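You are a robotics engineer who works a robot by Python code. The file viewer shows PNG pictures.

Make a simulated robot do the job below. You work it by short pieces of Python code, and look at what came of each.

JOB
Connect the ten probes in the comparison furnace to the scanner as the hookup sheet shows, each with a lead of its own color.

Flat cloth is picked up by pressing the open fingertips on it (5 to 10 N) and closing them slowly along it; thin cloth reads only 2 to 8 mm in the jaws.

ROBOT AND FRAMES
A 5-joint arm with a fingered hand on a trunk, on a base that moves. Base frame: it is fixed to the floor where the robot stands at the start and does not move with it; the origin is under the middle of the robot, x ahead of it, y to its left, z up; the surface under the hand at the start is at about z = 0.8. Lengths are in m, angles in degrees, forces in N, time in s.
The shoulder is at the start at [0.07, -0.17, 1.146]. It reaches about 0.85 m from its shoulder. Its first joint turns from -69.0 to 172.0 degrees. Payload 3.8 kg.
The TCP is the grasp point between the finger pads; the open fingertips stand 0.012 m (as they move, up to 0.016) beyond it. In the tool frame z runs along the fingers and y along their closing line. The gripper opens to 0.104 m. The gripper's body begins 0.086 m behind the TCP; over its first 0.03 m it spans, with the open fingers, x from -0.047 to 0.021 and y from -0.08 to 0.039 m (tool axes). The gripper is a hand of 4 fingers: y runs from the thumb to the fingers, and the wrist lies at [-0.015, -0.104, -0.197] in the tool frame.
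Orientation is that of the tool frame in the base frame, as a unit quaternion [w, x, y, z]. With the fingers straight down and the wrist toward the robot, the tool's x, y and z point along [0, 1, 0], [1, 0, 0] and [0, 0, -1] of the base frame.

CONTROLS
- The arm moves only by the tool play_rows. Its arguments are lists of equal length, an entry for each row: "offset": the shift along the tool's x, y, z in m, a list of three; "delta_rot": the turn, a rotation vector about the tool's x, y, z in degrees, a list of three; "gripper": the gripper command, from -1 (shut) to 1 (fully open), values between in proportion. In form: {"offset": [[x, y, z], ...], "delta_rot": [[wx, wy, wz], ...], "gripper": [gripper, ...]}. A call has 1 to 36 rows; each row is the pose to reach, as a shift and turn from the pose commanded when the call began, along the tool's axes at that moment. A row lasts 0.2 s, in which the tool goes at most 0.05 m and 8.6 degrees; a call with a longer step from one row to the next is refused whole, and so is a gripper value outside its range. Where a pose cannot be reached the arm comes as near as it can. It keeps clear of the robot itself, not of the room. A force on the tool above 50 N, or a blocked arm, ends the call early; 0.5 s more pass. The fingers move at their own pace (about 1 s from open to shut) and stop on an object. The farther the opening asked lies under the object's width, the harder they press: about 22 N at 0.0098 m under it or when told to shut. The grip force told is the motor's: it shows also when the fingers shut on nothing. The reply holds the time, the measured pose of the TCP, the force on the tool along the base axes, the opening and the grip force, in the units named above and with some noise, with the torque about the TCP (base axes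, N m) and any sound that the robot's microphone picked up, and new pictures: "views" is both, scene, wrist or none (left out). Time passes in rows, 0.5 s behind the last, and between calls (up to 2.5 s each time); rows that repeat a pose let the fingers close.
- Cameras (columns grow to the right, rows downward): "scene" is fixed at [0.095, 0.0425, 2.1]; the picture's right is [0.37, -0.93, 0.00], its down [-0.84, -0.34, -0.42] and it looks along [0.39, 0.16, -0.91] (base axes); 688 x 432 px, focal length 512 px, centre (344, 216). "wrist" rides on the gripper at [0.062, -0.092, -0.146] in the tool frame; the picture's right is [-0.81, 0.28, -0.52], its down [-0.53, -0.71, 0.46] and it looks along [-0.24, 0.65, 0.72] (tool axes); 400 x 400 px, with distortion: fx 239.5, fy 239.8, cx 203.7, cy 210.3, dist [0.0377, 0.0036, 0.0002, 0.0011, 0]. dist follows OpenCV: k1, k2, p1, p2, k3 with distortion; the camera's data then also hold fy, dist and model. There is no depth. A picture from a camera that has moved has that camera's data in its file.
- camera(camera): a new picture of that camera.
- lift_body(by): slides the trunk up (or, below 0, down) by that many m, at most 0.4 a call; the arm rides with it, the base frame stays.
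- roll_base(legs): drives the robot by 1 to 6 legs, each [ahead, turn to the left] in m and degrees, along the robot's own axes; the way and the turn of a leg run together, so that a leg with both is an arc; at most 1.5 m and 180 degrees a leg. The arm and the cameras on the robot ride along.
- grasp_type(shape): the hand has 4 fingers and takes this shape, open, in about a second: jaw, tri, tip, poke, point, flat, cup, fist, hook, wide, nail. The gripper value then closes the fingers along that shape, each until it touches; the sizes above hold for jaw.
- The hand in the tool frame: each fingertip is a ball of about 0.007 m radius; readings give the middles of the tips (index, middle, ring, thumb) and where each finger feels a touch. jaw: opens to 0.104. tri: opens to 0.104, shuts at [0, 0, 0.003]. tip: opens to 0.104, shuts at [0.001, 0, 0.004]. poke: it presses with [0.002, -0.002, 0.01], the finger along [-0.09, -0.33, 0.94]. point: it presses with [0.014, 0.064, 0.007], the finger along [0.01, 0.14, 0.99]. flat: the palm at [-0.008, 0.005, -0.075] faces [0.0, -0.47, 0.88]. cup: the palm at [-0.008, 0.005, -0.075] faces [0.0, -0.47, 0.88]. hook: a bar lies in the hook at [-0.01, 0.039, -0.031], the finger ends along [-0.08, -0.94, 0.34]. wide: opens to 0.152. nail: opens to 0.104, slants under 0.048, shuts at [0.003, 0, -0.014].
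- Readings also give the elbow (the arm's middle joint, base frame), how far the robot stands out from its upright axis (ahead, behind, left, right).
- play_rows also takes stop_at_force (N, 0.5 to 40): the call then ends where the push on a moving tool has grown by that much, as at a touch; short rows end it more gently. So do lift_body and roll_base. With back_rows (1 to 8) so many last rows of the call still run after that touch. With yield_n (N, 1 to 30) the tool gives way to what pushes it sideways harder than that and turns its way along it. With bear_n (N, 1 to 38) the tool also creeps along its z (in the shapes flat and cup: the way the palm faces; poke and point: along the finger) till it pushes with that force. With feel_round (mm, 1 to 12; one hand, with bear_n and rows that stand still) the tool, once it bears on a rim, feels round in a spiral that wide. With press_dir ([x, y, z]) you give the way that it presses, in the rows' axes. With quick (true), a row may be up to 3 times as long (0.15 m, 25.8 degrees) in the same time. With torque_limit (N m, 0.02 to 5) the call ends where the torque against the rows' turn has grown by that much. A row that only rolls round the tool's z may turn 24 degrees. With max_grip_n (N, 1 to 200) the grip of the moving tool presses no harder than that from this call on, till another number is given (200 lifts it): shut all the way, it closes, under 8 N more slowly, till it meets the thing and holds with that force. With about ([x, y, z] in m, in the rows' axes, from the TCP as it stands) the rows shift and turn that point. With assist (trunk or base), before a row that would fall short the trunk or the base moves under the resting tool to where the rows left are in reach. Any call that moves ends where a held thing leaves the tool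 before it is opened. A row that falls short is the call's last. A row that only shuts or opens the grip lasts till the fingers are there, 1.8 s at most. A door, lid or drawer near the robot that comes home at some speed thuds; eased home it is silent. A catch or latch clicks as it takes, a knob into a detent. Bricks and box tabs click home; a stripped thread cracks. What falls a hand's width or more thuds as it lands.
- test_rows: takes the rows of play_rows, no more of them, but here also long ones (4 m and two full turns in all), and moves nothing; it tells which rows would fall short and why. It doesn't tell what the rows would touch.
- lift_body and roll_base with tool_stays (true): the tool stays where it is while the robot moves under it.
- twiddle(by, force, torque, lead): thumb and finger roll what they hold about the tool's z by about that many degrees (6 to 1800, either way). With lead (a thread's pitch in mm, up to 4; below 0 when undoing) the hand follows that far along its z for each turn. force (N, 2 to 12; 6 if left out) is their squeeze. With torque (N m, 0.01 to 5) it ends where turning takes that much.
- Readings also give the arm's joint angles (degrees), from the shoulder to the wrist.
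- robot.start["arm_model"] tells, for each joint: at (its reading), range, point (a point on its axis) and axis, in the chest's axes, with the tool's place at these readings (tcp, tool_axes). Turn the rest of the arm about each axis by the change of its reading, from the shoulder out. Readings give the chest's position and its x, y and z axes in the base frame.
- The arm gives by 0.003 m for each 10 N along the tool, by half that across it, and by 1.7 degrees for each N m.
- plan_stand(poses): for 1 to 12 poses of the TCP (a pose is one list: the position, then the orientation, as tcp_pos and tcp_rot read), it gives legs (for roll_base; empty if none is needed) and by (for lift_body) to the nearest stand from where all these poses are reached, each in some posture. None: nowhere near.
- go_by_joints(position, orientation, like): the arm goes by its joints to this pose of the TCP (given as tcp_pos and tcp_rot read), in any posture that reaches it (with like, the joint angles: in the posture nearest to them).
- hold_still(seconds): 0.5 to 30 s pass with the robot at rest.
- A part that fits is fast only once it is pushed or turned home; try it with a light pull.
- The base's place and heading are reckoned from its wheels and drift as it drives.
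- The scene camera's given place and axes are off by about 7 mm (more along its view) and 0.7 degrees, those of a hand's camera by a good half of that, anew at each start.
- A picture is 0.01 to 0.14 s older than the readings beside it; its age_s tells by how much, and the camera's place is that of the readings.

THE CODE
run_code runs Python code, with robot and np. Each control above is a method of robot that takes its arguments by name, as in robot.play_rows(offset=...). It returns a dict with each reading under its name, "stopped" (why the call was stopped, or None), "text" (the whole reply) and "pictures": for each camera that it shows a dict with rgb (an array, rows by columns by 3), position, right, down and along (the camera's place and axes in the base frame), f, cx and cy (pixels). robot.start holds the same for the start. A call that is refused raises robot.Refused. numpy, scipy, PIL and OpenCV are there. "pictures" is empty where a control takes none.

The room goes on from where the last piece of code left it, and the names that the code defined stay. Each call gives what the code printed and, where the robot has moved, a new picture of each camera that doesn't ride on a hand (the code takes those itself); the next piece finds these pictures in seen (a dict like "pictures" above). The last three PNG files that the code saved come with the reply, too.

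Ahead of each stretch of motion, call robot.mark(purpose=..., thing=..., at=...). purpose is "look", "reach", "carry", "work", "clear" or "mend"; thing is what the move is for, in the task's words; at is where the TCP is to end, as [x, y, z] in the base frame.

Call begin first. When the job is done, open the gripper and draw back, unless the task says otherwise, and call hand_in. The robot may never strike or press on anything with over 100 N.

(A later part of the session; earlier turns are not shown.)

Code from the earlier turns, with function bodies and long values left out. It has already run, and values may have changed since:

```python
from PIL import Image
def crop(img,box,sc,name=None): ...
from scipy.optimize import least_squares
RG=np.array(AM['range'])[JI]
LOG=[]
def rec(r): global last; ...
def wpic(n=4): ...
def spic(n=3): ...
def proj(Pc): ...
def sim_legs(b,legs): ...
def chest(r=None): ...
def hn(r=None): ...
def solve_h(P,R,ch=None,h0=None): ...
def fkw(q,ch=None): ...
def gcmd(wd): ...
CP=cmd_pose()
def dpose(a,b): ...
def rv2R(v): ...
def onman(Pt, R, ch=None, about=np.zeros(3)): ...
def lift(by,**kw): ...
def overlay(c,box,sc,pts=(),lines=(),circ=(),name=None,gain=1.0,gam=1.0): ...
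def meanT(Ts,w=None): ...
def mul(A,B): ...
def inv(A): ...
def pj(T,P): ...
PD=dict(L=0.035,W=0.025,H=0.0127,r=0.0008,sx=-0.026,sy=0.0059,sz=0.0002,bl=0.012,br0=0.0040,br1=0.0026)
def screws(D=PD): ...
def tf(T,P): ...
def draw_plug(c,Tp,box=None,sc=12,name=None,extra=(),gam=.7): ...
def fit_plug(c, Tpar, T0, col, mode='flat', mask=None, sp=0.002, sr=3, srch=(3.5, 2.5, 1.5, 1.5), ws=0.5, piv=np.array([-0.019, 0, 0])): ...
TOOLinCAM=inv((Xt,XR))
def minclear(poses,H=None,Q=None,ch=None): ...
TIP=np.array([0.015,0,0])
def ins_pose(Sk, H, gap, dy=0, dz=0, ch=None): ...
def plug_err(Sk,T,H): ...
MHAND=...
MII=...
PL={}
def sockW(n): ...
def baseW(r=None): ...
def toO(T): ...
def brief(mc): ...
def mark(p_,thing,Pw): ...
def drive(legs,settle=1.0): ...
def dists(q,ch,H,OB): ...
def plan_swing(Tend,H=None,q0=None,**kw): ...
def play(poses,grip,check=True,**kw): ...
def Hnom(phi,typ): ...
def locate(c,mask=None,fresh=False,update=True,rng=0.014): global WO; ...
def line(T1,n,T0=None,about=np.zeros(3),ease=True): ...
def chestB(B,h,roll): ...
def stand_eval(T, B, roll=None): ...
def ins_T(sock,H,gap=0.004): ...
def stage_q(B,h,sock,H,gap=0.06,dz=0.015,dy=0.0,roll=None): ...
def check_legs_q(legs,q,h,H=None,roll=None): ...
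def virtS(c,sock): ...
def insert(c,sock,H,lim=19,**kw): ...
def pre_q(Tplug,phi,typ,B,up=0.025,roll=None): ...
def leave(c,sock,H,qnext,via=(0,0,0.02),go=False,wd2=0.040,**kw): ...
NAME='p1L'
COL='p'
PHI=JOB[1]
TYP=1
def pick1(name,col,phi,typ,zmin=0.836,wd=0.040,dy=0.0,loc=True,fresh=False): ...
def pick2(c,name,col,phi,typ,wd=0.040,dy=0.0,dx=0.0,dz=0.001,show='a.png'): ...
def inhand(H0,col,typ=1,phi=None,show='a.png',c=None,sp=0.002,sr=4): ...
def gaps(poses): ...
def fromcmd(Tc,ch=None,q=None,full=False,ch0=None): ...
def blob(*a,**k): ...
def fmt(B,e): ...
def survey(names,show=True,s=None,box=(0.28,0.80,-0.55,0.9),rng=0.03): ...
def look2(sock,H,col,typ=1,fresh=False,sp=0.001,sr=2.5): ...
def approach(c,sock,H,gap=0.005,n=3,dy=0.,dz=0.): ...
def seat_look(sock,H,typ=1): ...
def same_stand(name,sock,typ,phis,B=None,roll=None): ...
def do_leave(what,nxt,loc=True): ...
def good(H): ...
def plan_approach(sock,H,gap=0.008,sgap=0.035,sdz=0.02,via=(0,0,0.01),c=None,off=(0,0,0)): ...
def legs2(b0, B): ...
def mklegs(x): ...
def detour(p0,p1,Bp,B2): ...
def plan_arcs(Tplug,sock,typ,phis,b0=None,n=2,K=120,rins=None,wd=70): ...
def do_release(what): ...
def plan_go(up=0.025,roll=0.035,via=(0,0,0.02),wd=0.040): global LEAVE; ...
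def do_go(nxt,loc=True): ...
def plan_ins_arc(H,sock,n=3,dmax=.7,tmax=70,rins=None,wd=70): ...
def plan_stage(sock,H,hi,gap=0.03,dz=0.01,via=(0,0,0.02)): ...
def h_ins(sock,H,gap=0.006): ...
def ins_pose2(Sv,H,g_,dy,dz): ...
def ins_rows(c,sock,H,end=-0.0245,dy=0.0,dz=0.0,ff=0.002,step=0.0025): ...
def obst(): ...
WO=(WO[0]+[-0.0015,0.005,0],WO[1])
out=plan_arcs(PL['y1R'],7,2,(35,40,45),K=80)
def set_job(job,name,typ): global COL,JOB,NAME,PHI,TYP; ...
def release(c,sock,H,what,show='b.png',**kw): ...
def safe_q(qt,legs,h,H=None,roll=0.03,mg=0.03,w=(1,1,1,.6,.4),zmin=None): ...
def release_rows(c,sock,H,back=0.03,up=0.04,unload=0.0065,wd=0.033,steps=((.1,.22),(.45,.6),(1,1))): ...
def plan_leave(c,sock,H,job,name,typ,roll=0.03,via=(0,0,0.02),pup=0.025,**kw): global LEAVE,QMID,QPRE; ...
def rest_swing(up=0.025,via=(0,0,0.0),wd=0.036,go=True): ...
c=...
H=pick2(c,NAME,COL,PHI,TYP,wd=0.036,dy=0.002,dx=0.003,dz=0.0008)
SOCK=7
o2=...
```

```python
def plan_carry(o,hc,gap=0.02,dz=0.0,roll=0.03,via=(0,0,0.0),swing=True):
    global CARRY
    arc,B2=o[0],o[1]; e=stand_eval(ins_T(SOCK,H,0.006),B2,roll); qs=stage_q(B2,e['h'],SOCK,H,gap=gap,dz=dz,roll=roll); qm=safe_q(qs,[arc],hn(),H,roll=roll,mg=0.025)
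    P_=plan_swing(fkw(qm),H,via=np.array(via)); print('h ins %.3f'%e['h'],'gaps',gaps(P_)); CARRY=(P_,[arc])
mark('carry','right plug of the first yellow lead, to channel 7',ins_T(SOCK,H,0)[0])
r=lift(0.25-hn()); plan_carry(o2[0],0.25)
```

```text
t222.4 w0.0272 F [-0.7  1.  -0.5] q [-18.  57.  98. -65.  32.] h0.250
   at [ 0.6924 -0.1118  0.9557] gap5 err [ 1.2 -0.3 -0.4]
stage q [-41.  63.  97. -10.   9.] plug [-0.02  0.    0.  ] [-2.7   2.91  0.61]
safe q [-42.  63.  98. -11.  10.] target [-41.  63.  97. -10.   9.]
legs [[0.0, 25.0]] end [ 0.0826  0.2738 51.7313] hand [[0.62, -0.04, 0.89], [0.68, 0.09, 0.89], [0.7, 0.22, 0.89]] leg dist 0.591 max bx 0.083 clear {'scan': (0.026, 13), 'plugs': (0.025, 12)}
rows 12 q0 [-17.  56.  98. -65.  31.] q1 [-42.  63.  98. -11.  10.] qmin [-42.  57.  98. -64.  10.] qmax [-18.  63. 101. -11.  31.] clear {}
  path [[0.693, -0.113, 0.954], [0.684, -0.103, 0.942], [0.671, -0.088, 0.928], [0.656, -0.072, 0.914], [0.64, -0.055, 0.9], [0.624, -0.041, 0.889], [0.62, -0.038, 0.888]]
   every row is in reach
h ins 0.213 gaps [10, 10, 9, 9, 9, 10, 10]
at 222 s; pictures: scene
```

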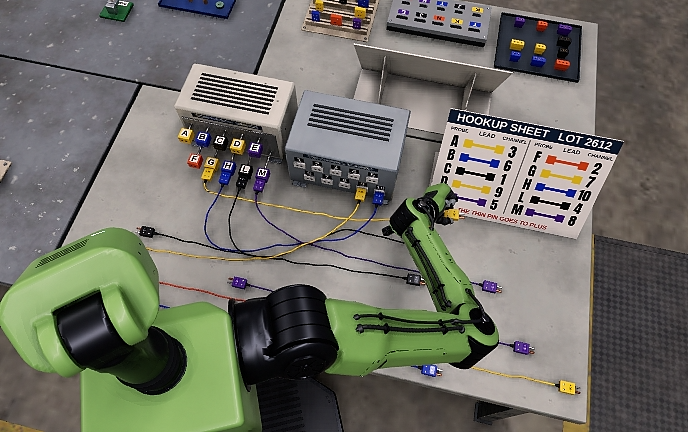

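```python
c=wpic(6); H2=inhand(H,COL,2,c=c,sp=0.001,sr=3,show=None); print(last['fingertips'],last['finger_force'],last['touch'])
a=crop(c['rgb'],(0,0,400,400),2); b=draw_plug(c,mul(TOOLinCAM,H),sc=8); im=Image.new('RGB',(1400,800)); im.paste(a,(0,0)); im.paste(b,(800,0)); im.save('b.png')
crop(spic(4),(120,140,480,300),4,'a.png')
```

```text
in-hand offset [-2.1 -0.7  0.8] rot [ 2.09 -4.19  1.39] {'n': 42, 'ns': 2, 'rms': 0.32} tips in plug frame [[-20.9, 17.3, 5.0], [-21.7, -17.1, 6.3]]
[[0.0003, 0.0164, 0.0022], [-0.0089, -0.002, -0.0593], [-0.0247, -0.004, -0.0662], [0.0003, -0.018, 0.0022]] 8.3 [[0.0013, 0.0132, 0.0026], None, None, [0.0006, -0.0135, 0.0018]]
at 222 s; pictures: b.png, a.png
```

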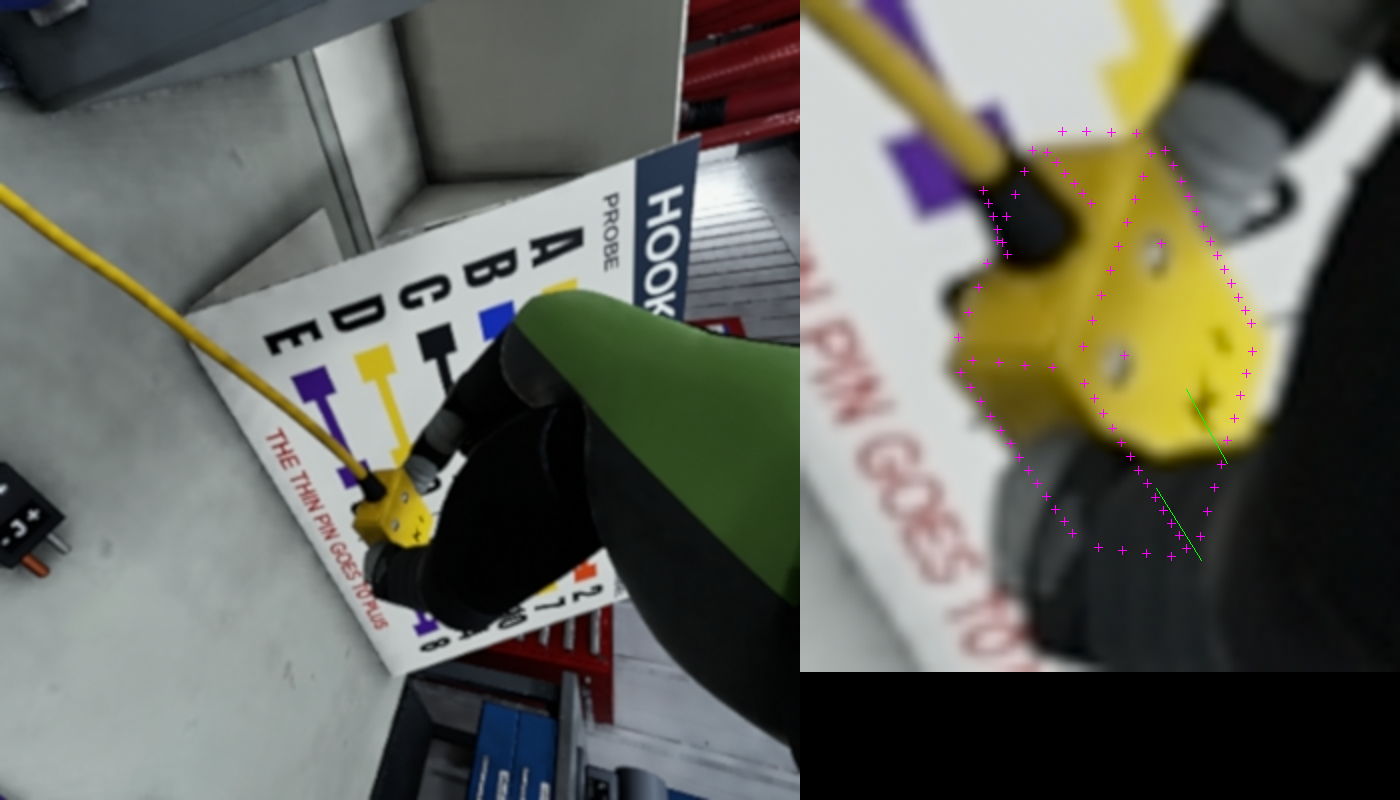

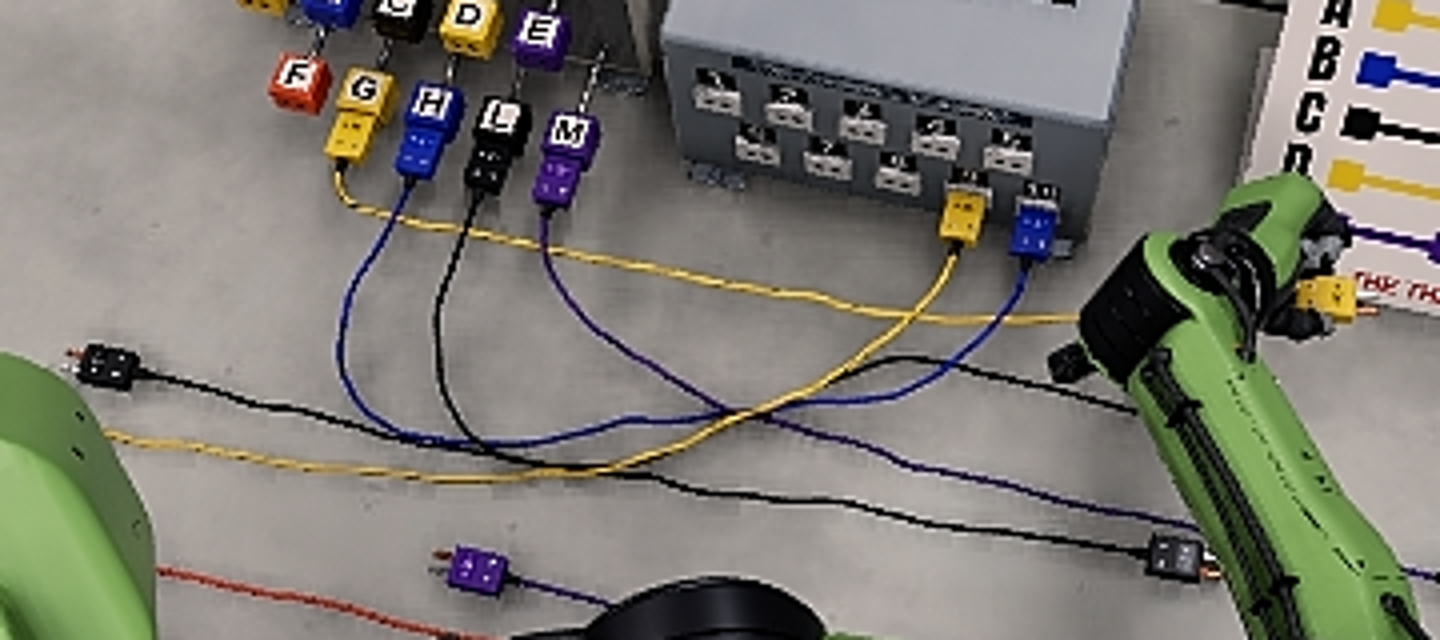

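```python
def do_carry(mg=None):
    P_,legs=CARRY; r=play(P_,-1,**({'max_grip_n':mg} if mg else {})); print('grip',r['finger_force'])
    if r['stopped']: return None
    if np.abs(legs).sum()>0: r=drive(legs); print('grip',r['finger_force'])
    return r
r=do_carry(20); c,H2=look2(SOCK,H,COL,2,fresh=True,sp=0.001,sr=3); crop(c['rgb'],(0,0,400,400),2,'b.png')
```

```text
t225.2 w0.0228 F [-0.3  0.4  0.2] q [-42.  62.  98. -11.   9.] h0.250
   at [ 0.6129 -0.041   0.8845] gap10 err [-7.1 -2.7 -3.2]
grip 8.8
t227.0 w0.0228 F [-0.5 -0.7  0.4] q [-41.  61.  97. -10.   8.] h0.251
   at [0.6942 0.2098 0.8853] gap11
  base [ 0.0802  0.2707 50.9313] roll 0.0239 pitch 0.0001 q [-41.4  61.3  96.5  -9.6   8.3]
grip 9.0
coarse [0. 0. 0.] 15.7
{'ne': 207, 'holes': ['3-', '4+', '8+', '8-', 'D+', 'D-'], 'mad': 0.23, 'shift': array([-1.5, -0.3,  0. ]), 'rot': array([-0.05, -0.01, -0.01]), 'sd': array([0.15, 0.05, 0.15])}
  WO change at hand [-1.5 -0.3  0. ] yaw -0.01
in-hand offset [-2.7 -1.3  0.6] rot [2.78 0.22 1.25] {'n': 42, 'ns': 2, 'rms': 0.29} tips in plug frame [[-20.2, 19.2, 3.0], [-21.5, -16.3, 6.4]]
old H pins [-33.9 -14.3  31.5] rot [-3.07  3.25 -0.33]
new H pins [-33.9 -15.1  30.7] rot [-0.77  4.06 -0.21]
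square at end [ 2.59 -6.32 -2.94] h [np.float64(0.175)] now 0.251
at 228 s; pictures: scene, a.png, b.png
```

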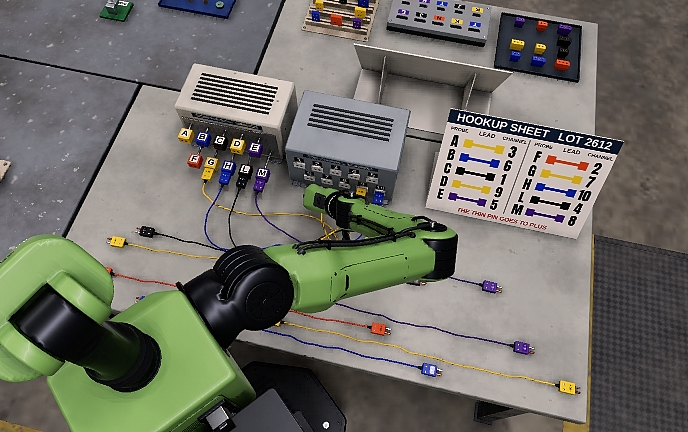

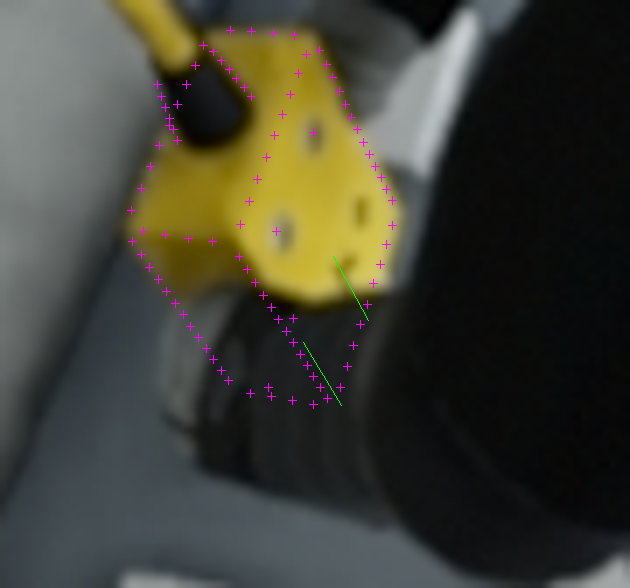

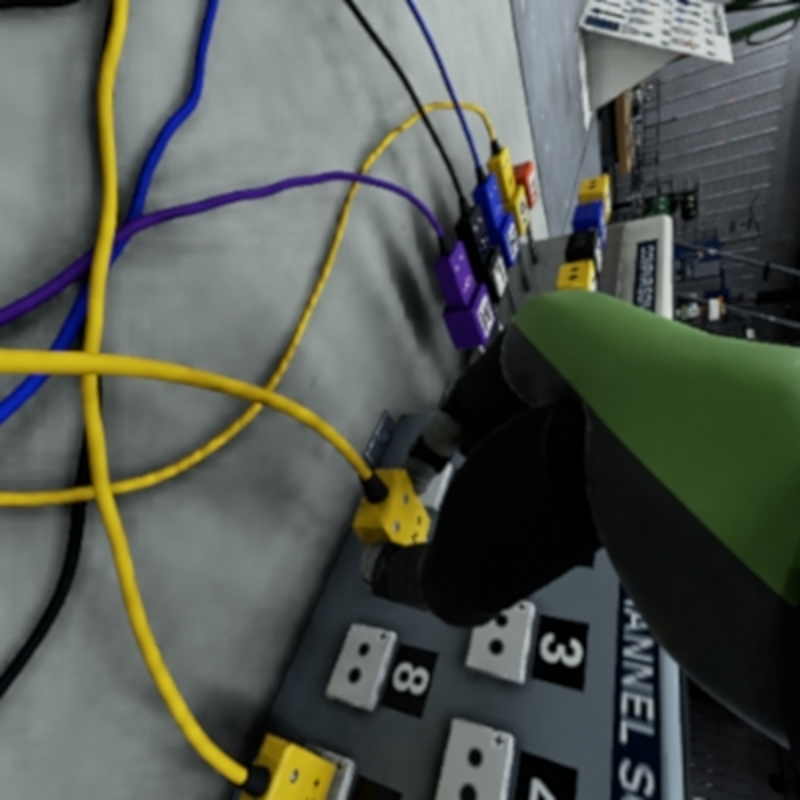

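```python
def line_up(c,sock,H,gap=0.007,mid=0.004,n=4,mg=None,tol=0.004,dmax=0.07):
    Sv=virtS(c,sock); sol=solve_h(*mul((tf(Sv,[-mid,0,0]),Sv[1]),inv(H))); hs=[s_[0] for s_ in sol if np.all(s_[1]>RG[:,0]) and np.all(s_[1]<RG[:,1])]; h=min(hs,key=lambda x:abs(x-hn())); d=h-hn(); d=0 if abs(d)<tol else d
    up=chest()[1][:,2]; S2=(Sv[0]-up*d,Sv[1]); P_=line(ins_pose(S2,H,gap),n,about=tf(H,TIP)); off=toO(mul(c['Tw'],TOOLinCAM))[0]-fromcmd(CP)[0]
    print('h',h,'by %.3f'%d,brief(minclear([(T[0]+off,T[1]) for T in P_],H)),'gaps',gaps(P_),'rot entry/seat',[plug_err(S2,ins_pose(S2,H,g_),H)[1] for g_ in(0,-.015)]); assert abs(d)<dmax and d<0.025 and max(gaps(P_))<28
    r=play(P_,-1,**({'max_grip_n':mg} if mg else {}))
    if d and not r['stopped']: r=lift(d)
    print('grip',r['finger_force']); return r
H=meanT([H,H2]); r=line_up(c,SOCK,H,mg=200); c,H2=look2(SOCK,H,COL,2,sp=0.0007,sr=1.5)
```

```text
h 0.19 by -0.061 {'scan': (0.006, 12, 3)} gaps [9, 9, 9, 9, 9] rot entry/seat [array([-1.44,  1.28, -0.01]), array([ 0.36, -0.38, -0.03])]
t229.3 w0.0224 F [0.1 0.6 0.3] q [-41.  67.  98. -12.  13.] h0.251
   at [0.7193 0.2248 0.9153] gap11 err [-6.4 -0.2 -3.8]
t230.6 w0.0224 F [-1.  -0.6 -0.1] q [-41.  67.  98. -12.  13.] h0.190
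   at [0.7204 0.2224 0.854 ] gap9 err [ 1.  -2.4 -0.3]
grip 10.3
{'ne': 147, 'holes': ['3+', '3-', '8+', '8-', 'D+', 'D-'], 'mad': 0.16, 'shift': array([ 0. ,  0.4, -0.6]), 'rot': array([-0.01,  0.07, -0.14]), 'sd': array([0.12, 0.04, 0.09])}
  WO change at hand [ 0.   0.4 -0.6] yaw -0.14
in-hand offset [-2.8 -1.6  0.8] rot [2.59 0.92 2.73] {'n': 42, 'ns': 2, 'rms': 0.32} tips in plug frame [[-19.1, 19.0, 3.4], [-21.3, -17.2, 5.5]]
old H pins [-6.4 -0.9  0.4] rot [-2.34  2.27 -0.21]
new H pins [-6.5 -0.8 -0.2] rot [-1.35  3.43  1.33]
square at end [ 0.02 -0.03 -0.  ] h [np.float64(0.18)] now 0.190
at 231 s; pictures: scene, a.png
```

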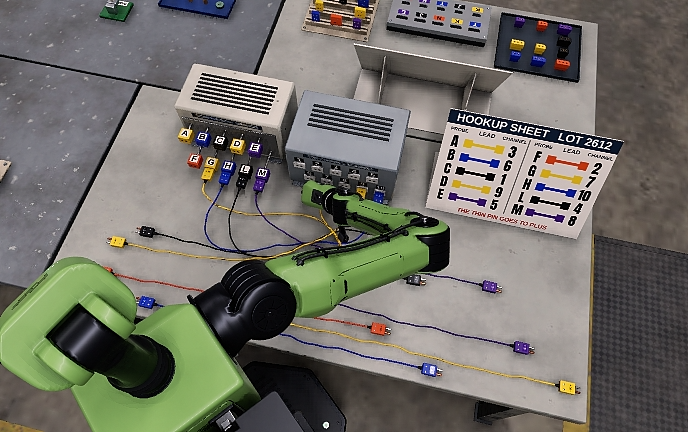

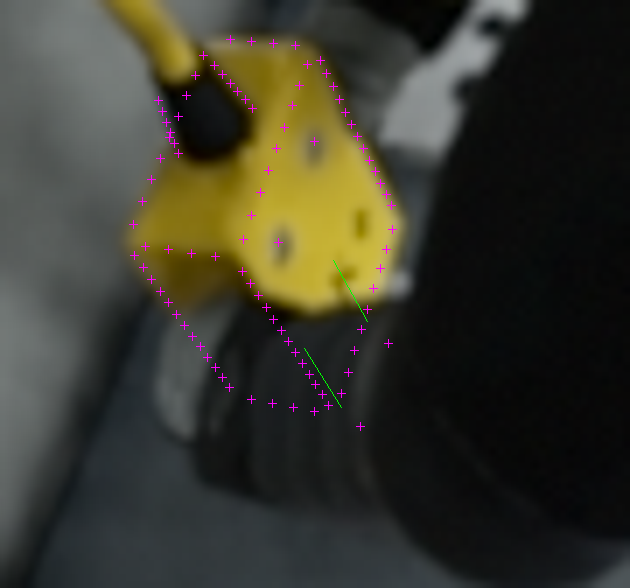

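```python
H=meanT([H,H2]); mark('work','yellow plug into channel 7',ins_T(SOCK,H,0)[0])
r=insert(c,SOCK,H,end=-0.025,ff=0.003); print(r['finger_force']); c=seat_look(SOCK,H)
```

```text
t234.0 w0.0208 F [-17.7  -0.5   0.7] q [-36.  63.  92.  -7.   8.] h0.190
   at [0.7435 0.2234 0.8552] gap13 err [-13.   -2.5  -4.6]
F [-17.7  -0.5   0.7] cmd gap [ 0.022  -0.0029  0.0065]
22.5
{'ne': 137, 'holes': ['3+', '3-', '8+', '8-', 'D+', 'D-'], 'mad': 0.23, 'shift': array([-0.2,  0.4, -0. ]), 'rot': array([-0.  , -0.02,  0.13]), 'sd': array([0.11, 0.04, 0.05])}
  WO change at hand [-0.2  0.4 -0. ] yaw 0.13
tool-based pins [17.4  0.4  3.8]
at 234 s; pictures: scene, b.png
```

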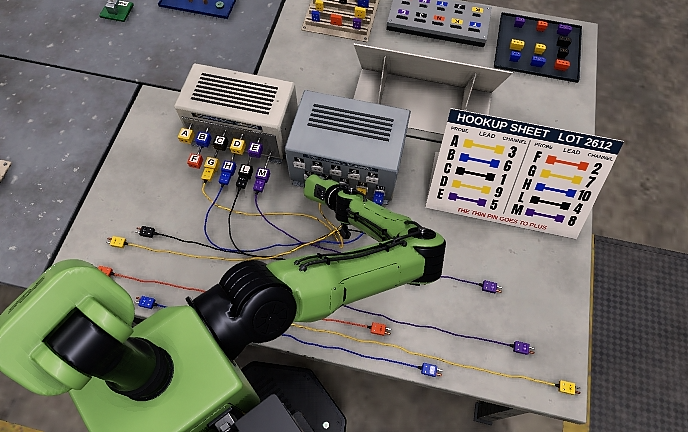

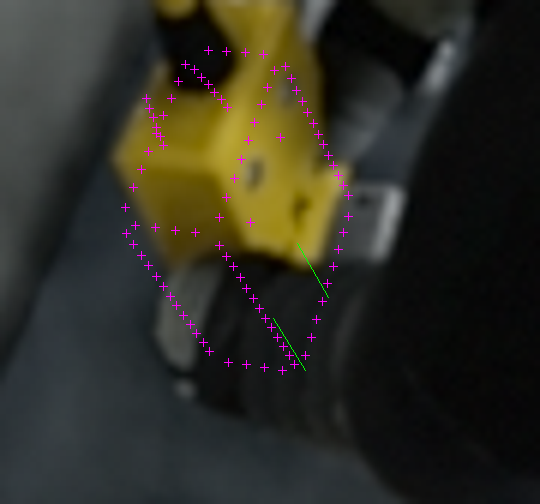

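```python
c=wpic(8); locate(c,MHAND); print(last['fingertips'],last['touch'],last['ft_torque'])
S=sockW(SOCK); Tc=c['Tw']
overlay(c,(150,185,250,300),9,pts=list(pj(Tc,[S[0]+[0,s_*.00555,0] for s_ in(1,-1)]+[S[0]+[0,a,b] for a in(.016,-.016) for b in (.01,-.01)])),name='a.png',gam=.6)
crop(c['rgb'],(0,0,400,400),2,'b.png')
```

```text
{'ne': 137, 'holes': ['3+', '3-', '8+', '8-', 'D+', 'D-'], 'mad': 0.22, 'shift': array([ 0.,  0., -0.]), 'rot': array([-0.  , -0.01,  0.  ]), 'sd': array([0.11, 0.04, 0.05])}
  WO change at hand [ 0.  0. -0.] yaw 0.00
[[0.0009, 0.0135, 0.0031], [-0.0089, -0.002, -0.0593], [-0.0247, -0.004, -0.0662], [0.0038, -0.0163, 0.0019]] [[0.0011, 0.013, 0.0027], None, None, [0.0039, -0.0129, 0.0012]] [-0.11, 0.05, 0.05]
at 234 s; pictures: a.png, b.png
```

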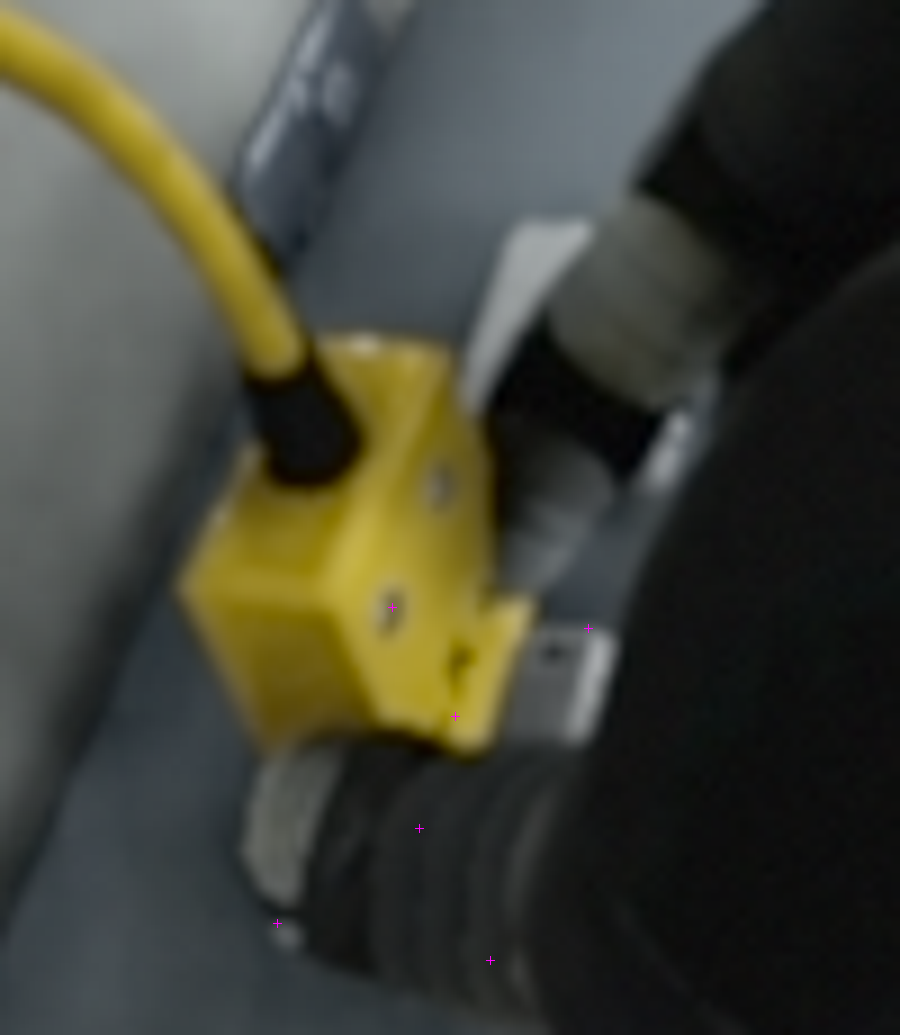

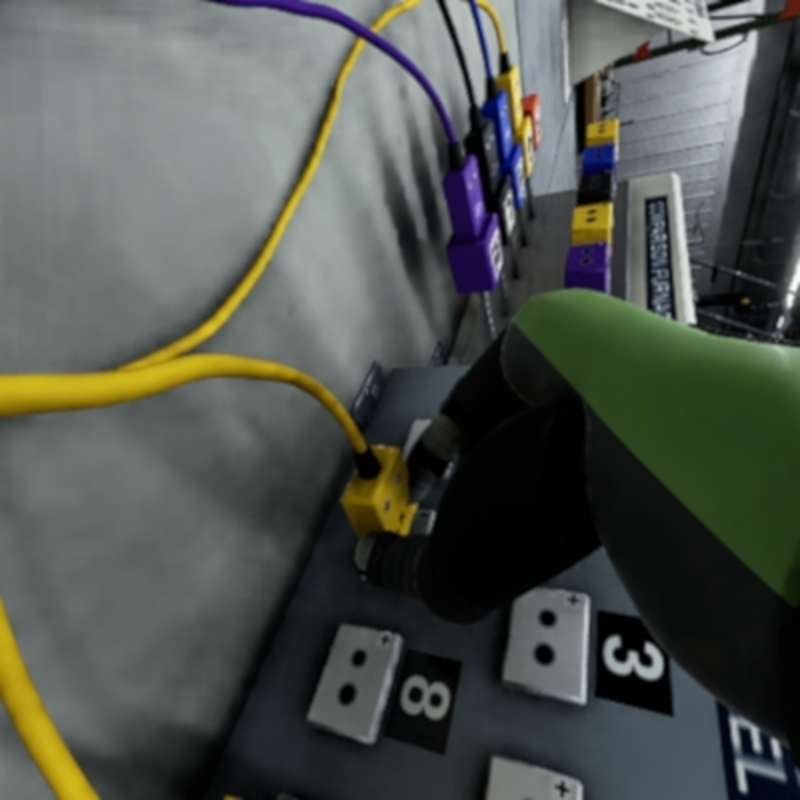

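```python
print(PD, screws())
px=lambda u,v:np.array([150+u/9-.5,185+v/9-.5]); L_,W_,H_=PD['L'],PD['W']/2,PD['H']/2; sc_=np.array(screws()); sc_=sc_[np.argsort(-sc_[:,1])]
obs=[(sc_[0],px(437,487)),(sc_[1],px(390,608)),([-L_,-W_,H_],px(328,592)),([-L_,-W_,-H_],px(180,585)),([-L_,W_,H_],px(450,345)),([0,W_,H_],px(538,597))]
mkT=lambda y:(tf(H,y[:3]),H[1]@rv2R(y[3:]))
S_=least_squares(lambda y:np.r_[np.concatenate([proj(tf(mul(TOOLinCAM,mkT(y)),p_))-u for p_,u in obs]),y[:3]/.02],np.zeros(6),x_scale=1e-3); Hx=mkT(S_.x); print(S_.fun.round(1))
Hy,info=fit_plug(c,TOOLinCAM,Hx,COL,'free',MII,sp=0.003,sr=5,srch=(2.5,1.5,1.5)); print(info['n'],info['ns'],info['rms'],info['sd'])
Tt=mul(c['Tw'],TOOLinCAM); ft=np.array(last['fingertips'])
for h_ in (Hx,Hy): e=plug_err(S,Tt,h_); print('pins',(e[0]*1e3).round(1),'rot',e[1],'tips in plug frame',(tf(inv(h_),ft[[0,3]])*1e3).round(1).tolist())
draw_plug(c,mul(TOOLinCAM,Hy),sc=9,name='a.png')
```

```text
{'L': 0.034, 'W': 0.0254, 'H': 0.0127, 'r': 0.001, 'sx': -0.0256, 'sy': 0.006, 'sz': -0.0007, 'bl': 0.012, 'br0': 0.00456, 'br1': 0.0029} [[-0.0256  0.006   0.0056]
 [-0.0256 -0.006   0.0056]]
[ 0.1 -0.9 -0.5 -1.1  0.4  1.3  0.2 -0.3 -0.3  0.4  0.2  0.7 -0.4  0.1 -0.2]
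57 2 0.37 [0.0007 0.0005 0.0004 0.0111 0.0059 0.0093]
pins [ 9.3  1.9 -0.3] rot [ 1.45  1.48 -3.59] tips in plug frame [[-13.3, 11.8, 6.6], [-15.4, -18.1, 6.9]]
pins [ 3.7 -1.7  1.3] rot [ 1.52  3.54 -3.3 ] tips in plug frame [[-8.0, 15.8, 4.2], [-10.2, -14.1, 4.4]]
at 234 s; pictures: a.png
```

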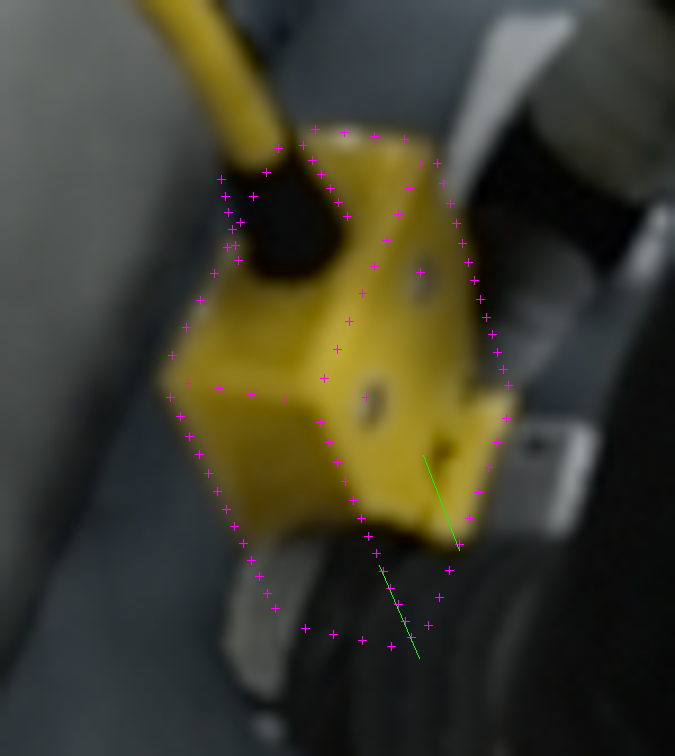

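```python
print([(r_['clock'],r_['ft_torque'],r_['finger_force']) for r_ in LOG if 'heard' in r_])
mark('mend','yellow plug, part way into channel 7',ins_T(SOCK,Hnom(PHI,TYP),0.0095)[0])
T0=fromcmd(CP); ax=inv(WO)[1]@[1,0,0]; T1=onman(T0[0]-ax*0.008-[0,0,0.003],T0[1]); r=play(line(T1,2)+[T1],-1); print(r['ft_torque'],r['finger_force'])
c=wpic(8); locate(c,MHAND); Hy,info=fit_plug(c,TOOLinCAM,Hy,COL,'free',MII,sp=0.003,sr=5,srch=(3.5,2.5,1.5,1.5)); Tt=mul(c['Tw'],TOOLinCAM); ft=np.array(last['fingertips']); e=plug_err(S,Tt,Hy)
print('pins',(e[0]*1e3).round(1),'rot',e[1],'tips in plug frame',(tf(inv(Hy),ft[[0,3]])*1e3).round(1).tolist(),'tool rot',plug_err(S,Tt,Hnom(PHI,TYP))); draw_plug(c,mul(TOOLinCAM,Hy),sc=8,name='a.png')
```

```text
[(52.6, [-0.02, 0.08, 0.03], 21.9), (102.6, [0.04, 0.04, -0.05], 22.7), (132.5, [-0.01, 0.03, -0.03], 15.7), (158.4, [0.02, 0.04, -0.09], 18.3), (177.6, [0.01, 0.06, -0.1], 18.5), (206.0, [-0.08, 0.04, 0.12], 17.5)]
t234.7 w0.0203 F [ 0.2 -0.2  3.4] q [-36.  64.  93.  -8.   9.] h0.190
   at [0.7411 0.225  0.853 ] gap12 err [-4.2  1.2 -6.7]
[0.03, 0.02, 0.0] 22.1
{'ne': 133, 'holes': ['3+', '3-', '8+', '8-', 'D+', 'D-'], 'mad': 0.24, 'shift': array([ 0.4, -0.8, -0.3]), 'rot': array([-0.06,  0.06, -0.04]), 'sd': array([0.11, 0.04, 0.05])}
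  WO change at hand [ 0.4 -0.8 -0.3] yaw -0.04
pins [ 4.5 -2.2  1.7] rot [ 0.52 -0.37 -2.87] tips in plug frame [[-9.3, 16.1, 2.7], [-10.7, -13.5, 3.6]] tool rot (array([0.0194, 0.0003, 0.0004]), array([-1.96, -0.83, -1.59]))
at 235 s; pictures: scene, a.png
```

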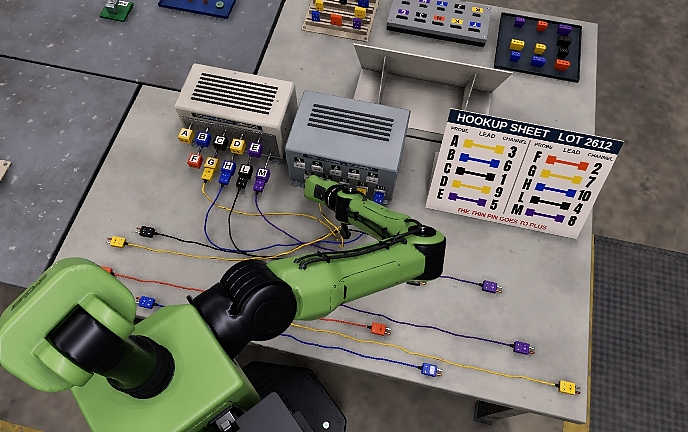

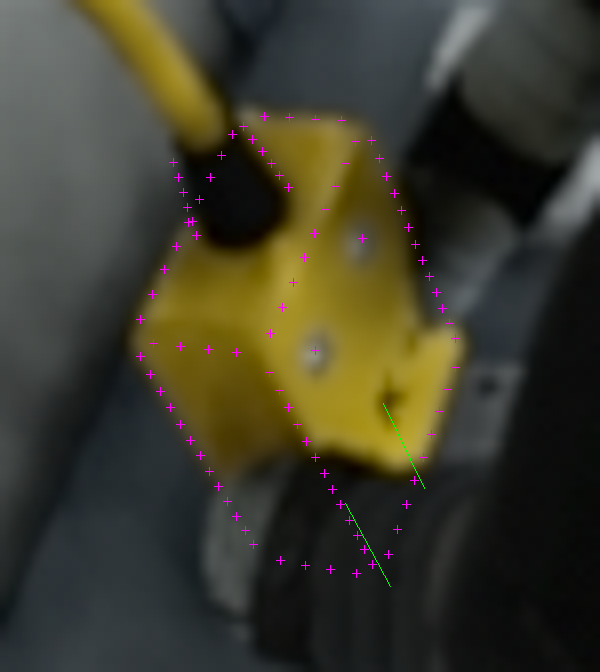

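```python
Hn=Hnom(PHI,TYP); Sv=virtS(c,SOCK); T0=fromcmd(CP); T1=ins_pose2(Sv,Hn,-0.0068,0.0,0.0003); print(dpose(T1,T0))
r=play([T0,T0]+line(T1,4),-1,max_grip_n=1.5); print(r['finger_force'],r['touch'] if 'touch' in r else None)
c=wpic(8); locate(c,MHAND); Tt=mul(c['Tw'],TOOLinCAM); Hg=mul(inv(Tt),(S[0]-[0.009,0,0],S[1]))
Hy,info=fit_plug(c,TOOLinCAM,Hg,COL,'free',MII,sp=0.003,sr=4,srch=(4.5,2.5,1.5,1.5)); ft=np.array(last['fingertips']); e=plug_err(S,Tt,Hy)
print('pins',(e[0]*1e3).round(1),'rot',e[1],'tips in plug frame',(tf(inv(Hy),ft[[0,3]])*1e3).round(1).tolist()); draw_plug(c,mul(TOOLinCAM,Hy),sc=8,name='a.png')
```

```text
(array([-0.0122, -0.0013,  0.0012]), array([0.12, 2.83, 1.91]))
t236.4 w0.0204 F [ 0.3 -0.4  0.4] q [-40.  67.  94.  -6.  12.] h0.190
   at [0.7309 0.2215 0.8532] gap12 err [-5.  -2.6 -5.2]
1.9 [[0.0006, 0.0142, 0.004], None, None, [0.0007, -0.0121, 0.003]]
{'ne': 149, 'holes': ['3+', '3-', '8+', '8-', 'D+', 'D-'], 'mad': 0.24, 'shift': array([-0.3,  0.2,  0.2]), 'rot': array([-0.06,  0.06, -0.01]), 'sd': array([0.12, 0.04, 0.07])}
  WO change at hand [-0.3  0.2  0.2] yaw -0.01
pins [4.9 0.5 0.2] rot [2.81 0.89 3.64] tips in plug frame [[-19.1, 19.6, 3.9], [-21.6, -17.4, 6.4]]
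at 236 s; pictures: scene, a.png
```

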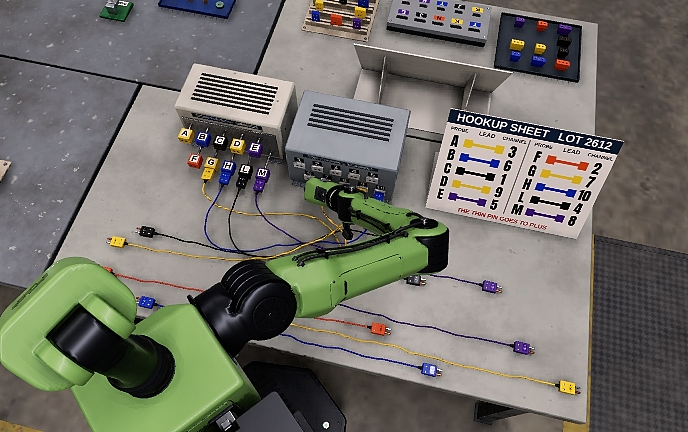

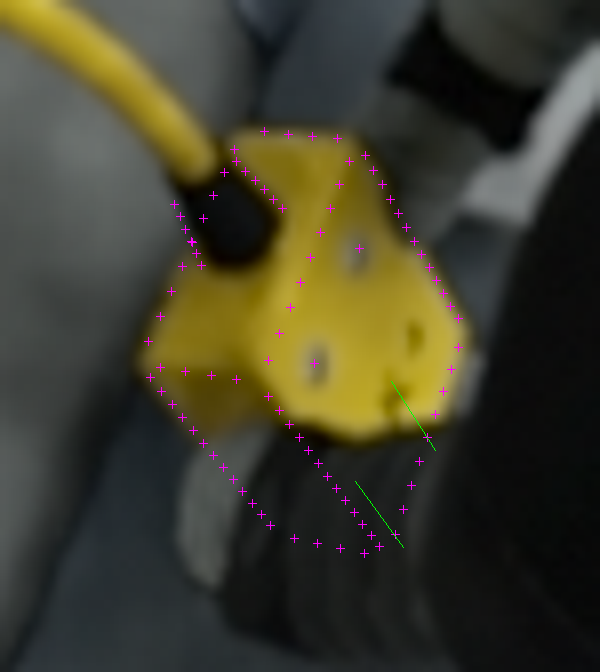

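```python
T0=fromcmd(CP); T1=onman(T0[0]-[0,0,0.0008],T0[1]); r=play([T1,T1,T1],-1,max_grip_n=200); print('grip',r['finger_force'],r['ft_torque'])
c=wpic(6); locate(c,MHAND); Tt=mul(c['Tw'],TOOLinCAM); Hy,info=fit_plug(c,TOOLinCAM,Hy,COL,'free',MII,sp=0.002,sr=3,srch=(3.5,2.5,1.5,1.5)); e=plug_err(S,Tt,Hy); print('pins',(e[0]*1e3).round(1),'rot',e[1])
if r['finger_force']>16:
    d0=float(np.clip(e[0][0],0.004,0.007)); H=mul(inv(Tt),(S[0]-[0.015-d0,0,0],S[1])); H=(H[0],Hnom(PHI,TYP)[1]); H=(mul(inv(Tt),(tf(S,[d0-.015-.021,0,0]),S[1]))[0]+H[1]@[.021,0,0],H[1]); Sv=virtS(c,SOCK)
    P_=[ins_pose2(Sv,H,g_,0,0.002*np.clip((-g_-d0)/0.018,0,1)) for g_ in np.linspace(-d0,-0.0255,9)[1:]]; print(dpose(P_[0],fromcmd(CP)))
    mark('work','yellow plug into channel 7',ins_T(SOCK,H,0)[0]); r=play(P_,-1,stop_at_force=20); print(r['ft_torque'],r['finger_force']); c=seat_look(SOCK,H)
```

```text
t237.5 w0.0188 F [ 1.5  0.7 -0.1] q [-40.  67.  94.  -6.  12.] h0.190
   at [0.7308 0.222  0.8532] gap11 err [-4.9 -2.4 -4.3]
grip 9.8 [-0.01, -0.01, 0.01]
{'ne': 148, 'holes': ['3+', '3-', '8+', '8-', 'D+', 'D-'], 'mad': 0.22, 'shift': array([ 0.2, -0.1,  0.7]), 'rot': array([-0.02,  0.14,  0.05]), 'sd': array([0.12, 0.04, 0.07])}
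  WO change at hand [ 0.2 -0.1  0.7] yaw 0.05
pins [5.  0.6 0.1] rot [2.33 0.4  3.31]
at 237 s; pictures: scene
```

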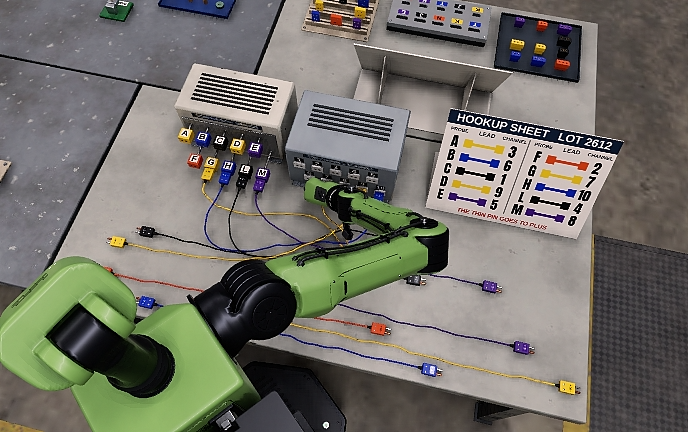

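```python
for r_ in LOG:
    if r_.get('finger_force',0)>1 and (r_['clock']>186 or r_['clock']<53 or 145<r_['clock']<152 or 166<r_['clock']<172):
        ft=np.array(r_['fingertips']); t=r_.get('touch'); print('%.1f'%r_['clock'],'f%.1f w%.4f'%(r_['finger_force'],r_['grip_width']),'tips',(ft[[0,3]]*1e3).round(1).tolist(),'touch',[(np.array(x)*1e3).round(1).tolist() for x in t if x] if t else None)
```

```text
38.4 f4.7 w0.0225 tips [[0.2, 20.1, 4.0], [0.5, -19.0, 2.9]] touch [[0.5, 17.3, 8.3], [-0.3, -13.0, 4.9]]
40.7 f10.0 w0.0241 tips [[1.4, 18.1, 4.4], [-0.3, -17.9, 1.8]] touch [[0.7, 13.5, 2.7], [-0.3, -12.6, 2.4]]
44.6 f9.9 w0.0228 tips [[0.0, 17.4, 3.7], [1.1, -16.6, 2.5]] touch [[0.2, 13.5, 4.5], [-1.1, -11.7, 2.8]]
47.7 f22.4 w0.0229 tips [[4.3, 16.8, 2.8], [1.0, -16.8, 2.2]] touch [[4.6, 12.5, 4.0], [0.7, -12.2, 2.2]]
49.4 f22.0 w0.0233 tips [[4.3, 16.8, 2.8], [4.2, -17.1, 1.6]] touch [[3.7, 13.7, 3.8], [1.8, -13.0, 1.7]]
50.4 f21.3 w0.0233 tips [[4.3, 16.8, 2.8], [4.2, -17.1, 1.6]] touch [[3.7, 12.6, 4.3], [2.7, -12.5, 2.7]]
51.5 f21.6 w0.0233 tips [[4.3, 16.8, 2.8], [4.2, -17.1, 1.6]] touch [[4.2, 12.9, 3.8], [2.6, -11.9, 1.7]]
52.6 f21.9 w0.0239 tips [[4.3, 16.8, 2.8], [4.2, -17.1, 1.6]] touch [[3.5, 13.5, 3.7], [3.1, -12.2, 2.4]]
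148.3 f17.6 w0.0221 tips [[-0.1, 17.5, 2.7], [1.5, -16.9, 3.7]] touch [[-0.1, 13.1, 3.3], [1.1, -12.7, 3.4]]
150.1 f18.3 w0.0220 tips [[-0.1, 17.5, 2.7], [0.1, -17.6, 1.9]] touch [[0.7, 12.9, 2.4], [-0.5, -11.8, 2.5]]
168.7 f18.0 w0.0243 tips [[1.3, 17.8, 2.9], [-0.3, -17.2, 2.3]] touch [[0.7, 13.5, 3.0], [1.0, -12.1, 1.7]]
170.5 f17.6 w0.0238 tips [[1.3, 17.8, 2.9], [-0.3, -17.2, 2.3]] touch [[1.1, 13.6, 3.0], [0.6, -12.0, 2.0]]
191.4 f15.9 w0.0259 tips [[0.8, 17.4, 3.0], [0.9, -16.6, 2.1]] touch [[1.4, 12.7, 3.2], [1.1, -12.1, 2.1]]
192.6 f17.9 w0.0240 tips [[0.8, 17.4, 3.0], [0.2, -17.4, 1.8]] touch [[1.4, 12.0, 3.5], [1.1, -12.6, 2.2]]
194.9 f17.5 w0.0240 tips [[0.8, 17.4, 3.0], [0.2, -17.4, 1.8]] touch [[0.8, 13.0, 2.9], [0.8, -11.6, 2.3]]
195.9 f18.1 w0.0238 tips [[0.8, 17.4, 3.0], [0.7, -16.3, 1.6]] touch [[0.7, 13.4, 2.9], [0.4, -11.0, 1.6]]
201.3 f17.2 w0.0238 tips [[0.8, 17.4, 3.0], [0.7, -16.3, 1.6]] touch [[0.6, 13.0, 2.7], [1.3, -12.1, 2.0]]
202.2 f18.0 w0.0238 tips [[0.8, 17.4, 3.0], [0.7, -16.3, 1.6]] touch [[0.5, 12.9, 2.8], [0.6, -12.1, 2.1]]
203.1 f18.2 w0.0238 tips [[0.8, 17.4, 3.0], [0.7, -16.3, 1.6]] touch [[0.8, 13.2, 3.2], [1.2, -11.9, 1.9]]
206.0 f17.5 w0.0248 tips [[0.0, 16.7, 3.3], [4.2, -18.1, 1.7]] touch [[-0.2, 13.1, 2.5], [4.6, -12.9, 1.8]]
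220.2 f17.8 w0.0256 tips [[0.3, 16.4, 2.2], [1.0, -16.4, 1.9]] touch [[1.4, 14.2, 3.5], [1.7, -11.3, 2.6]]
222.4 f8.3 w0.0272 tips [[0.3, 16.4, 2.2], [0.3, -18.0, 2.2]] touch [[1.3, 13.2, 2.6], [0.6, -13.5, 1.8]]
225.2 f8.8 w0.0228 tips [[1.0, 17.7, 3.8], [0.3, -18.0, 2.2]] touch [[1.2, 12.9, 4.2], [-0.3, -13.2, 3.0]]
227.0 f9.2 w0.0228 tips [[1.0, 17.7, 3.8], [0.3, -18.0, 2.2]] touch [[0.1, 12.5, 4.8], [0.5, -13.4, 3.3]]
228.0 f9.0 w0.0228 tips [[1.0, 17.7, 3.8], [0.3, -18.0, 2.2]] touch [[1.3, 13.2, 3.8], [-0.7, -12.0, 3.1]]
229.3 f9.7 w0.0224 tips [[0.2, 17.2, 3.7], [0.3, -19.1, 3.1]] touch [[1.1, 11.8, 4.4], [0.1, -12.6, 2.9]]
230.6 f10.3 w0.0224 tips [[0.2, 17.2, 3.7], [0.3, -19.1, 3.1]] touch [[-0.1, 12.2, 4.1], [0.1, -12.3, 2.8]]
234.0 f22.5 w0.0208 tips [[0.9, 13.5, 3.1], [3.8, -16.3, 1.9]] touch [[1.1, 13.0, 2.7], [3.9, -12.9, 1.2]]
234.7 f22.1 w0.0203 tips [[0.9, 13.5, 3.1], [2.7, -16.1, 2.1]] touch [[1.1, 14.2, 2.8], [2.9, -12.2, 1.5]]
236.4 f1.9 w0.0204 tips [[0.1, 18.0, 3.4], [0.6, -19.1, 3.6]] touch [[0.6, 14.2, 4.0], [0.7, -12.1, 3.0]]
237.5 f9.8 w0.0188 tips [[0.5, 15.8, 3.9], [1.3, -17.5, 3.3]] touch [[-0.2, 12.8, 4.1], [1.7, -12.4, 2.2]]
at 237 s; pictures: none, as the robot has not moved
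```

```python
d0=0.005; H=mul(inv(Tt),(S[0]-[0.015-d0,0,0],S[1])); H=(H[0],Hnom(PHI,TYP)[1]); H=(mul(inv(Tt),(tf(S,[d0-.015-.021,0,0]),S[1]))[0]+H[1]@[.021,0,0],H[1]); Sv=virtS(c,SOCK)
pz=lambda g_:ins_pose2(Sv,H,g_,0,0.002*np.clip((-g_-d0)/0.018,0,1)); print(dpose(pz(-d0),fromcmd(CP)))
mark('work','yellow plug into channel 7',ins_T(SOCK,H,0)[0])
r=play([pz(-0.007),pz(-0.009),pz(-0.009),pz(-0.009),pz(-0.009)],-1); print('grip',r['finger_force'],r['ft_torque'],r['fingertips'][0],r['fingertips'][3]); c=seat_look(SOCK,H)
```

```text
(array([ 0.    , -0.0001,  0.0008]), array([-0.17,  0.09,  0.08]))
t239.0 w0.0187 F [-1.9  1.2  0.2] q [-39.  66.  93.  -5.  12.] h0.190
   at [0.732  0.2231 0.8538] gap12 err [-8.3 -2.  -3.4]
grip 11.3 [-0.05, 0.0, 0.05] [0.0005, 0.0158, 0.0039] [0.0028, -0.0166, 0.0037]
{'ne': 144, 'holes': ['3+', '3-', '8+', '8-', 'D+', 'D-'], 'mad': 0.24, 'shift': array([ 0.9,  0.1, -0.2]), 'rot': array([-0.02,  0.05,  0.05]), 'sd': array([0.12, 0.04, 0.07])}
  WO change at hand [ 0.9  0.1 -0.2] yaw 0.05
tool-based pins [ 6.5  0.6 -0.9]
at 239 s; pictures: scene, b.png
```

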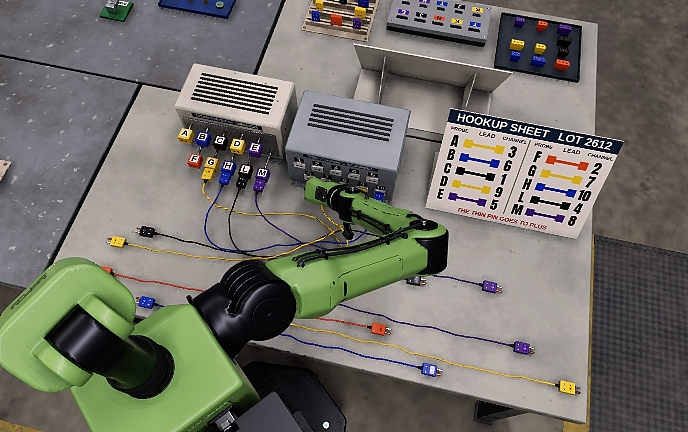

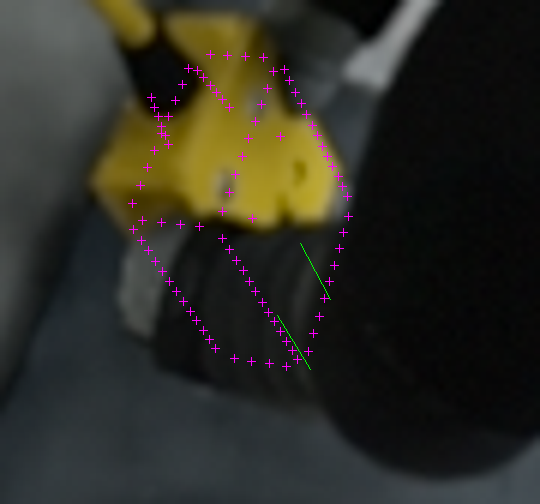

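```python
def state(Hg,show='a.png'):
    c=wpic(6); locate(c,MHAND); Tt=mul(c['Tw'],TOOLinCAM); Hy,info=fit_plug(c,TOOLinCAM,Hg,COL,'free',MII,sp=0.003,sr=3,srch=(4.5,2.5,1.5,1.5)); ft=np.array(last['fingertips']); e=plug_err(sockW(SOCK),Tt,Hy)
    print('grip',last['finger_force'],'torque',last['ft_torque'],'pins',(e[0]*1e3).round(1),'rot',e[1],'tips in plug frame',(tf(inv(Hy),ft[[0,3]])*1e3).round(1).tolist())
    if show: draw_plug(c,mul(TOOLinCAM,Hy),sc=6,name=show)
    return c,Hy
r=play([pz(g_) for g_ in(-0.0105,-0.012,-0.013,-0.014,-0.014,-0.014)],-1); c,Hy=state(Hy)
```

```text
t240.4 w0.0192 F [-12.5  -2.5   4.2] q [-38.  65.  92.  -4.  11.] h0.190
   at [0.734  0.2241 0.8516] gap14 err [-11.9  -0.8  -6. ]
{'ne': 133, 'holes': ['3+', '3-', '8+', '8-', 'D+', 'D-'], 'mad': 0.24, 'shift': array([ 0.3, -0.1,  0.1]), 'rot': array([-0.06, -0.05,  0.02]), 'sd': array([0.11, 0.04, 0.07])}
  WO change at hand [ 0.3 -0.1  0.1] yaw 0.02
grip 21.6 torque [-0.18, 0.03, 0.02] pins [ 6.6 -0.2  0.6] rot [ 2.61 -1.69 -0.21] tips in plug frame [[-18.2, 16.6, 5.1], [-21.0, -14.8, 4.9]]
at 240 s; pictures: scene, a.png
```

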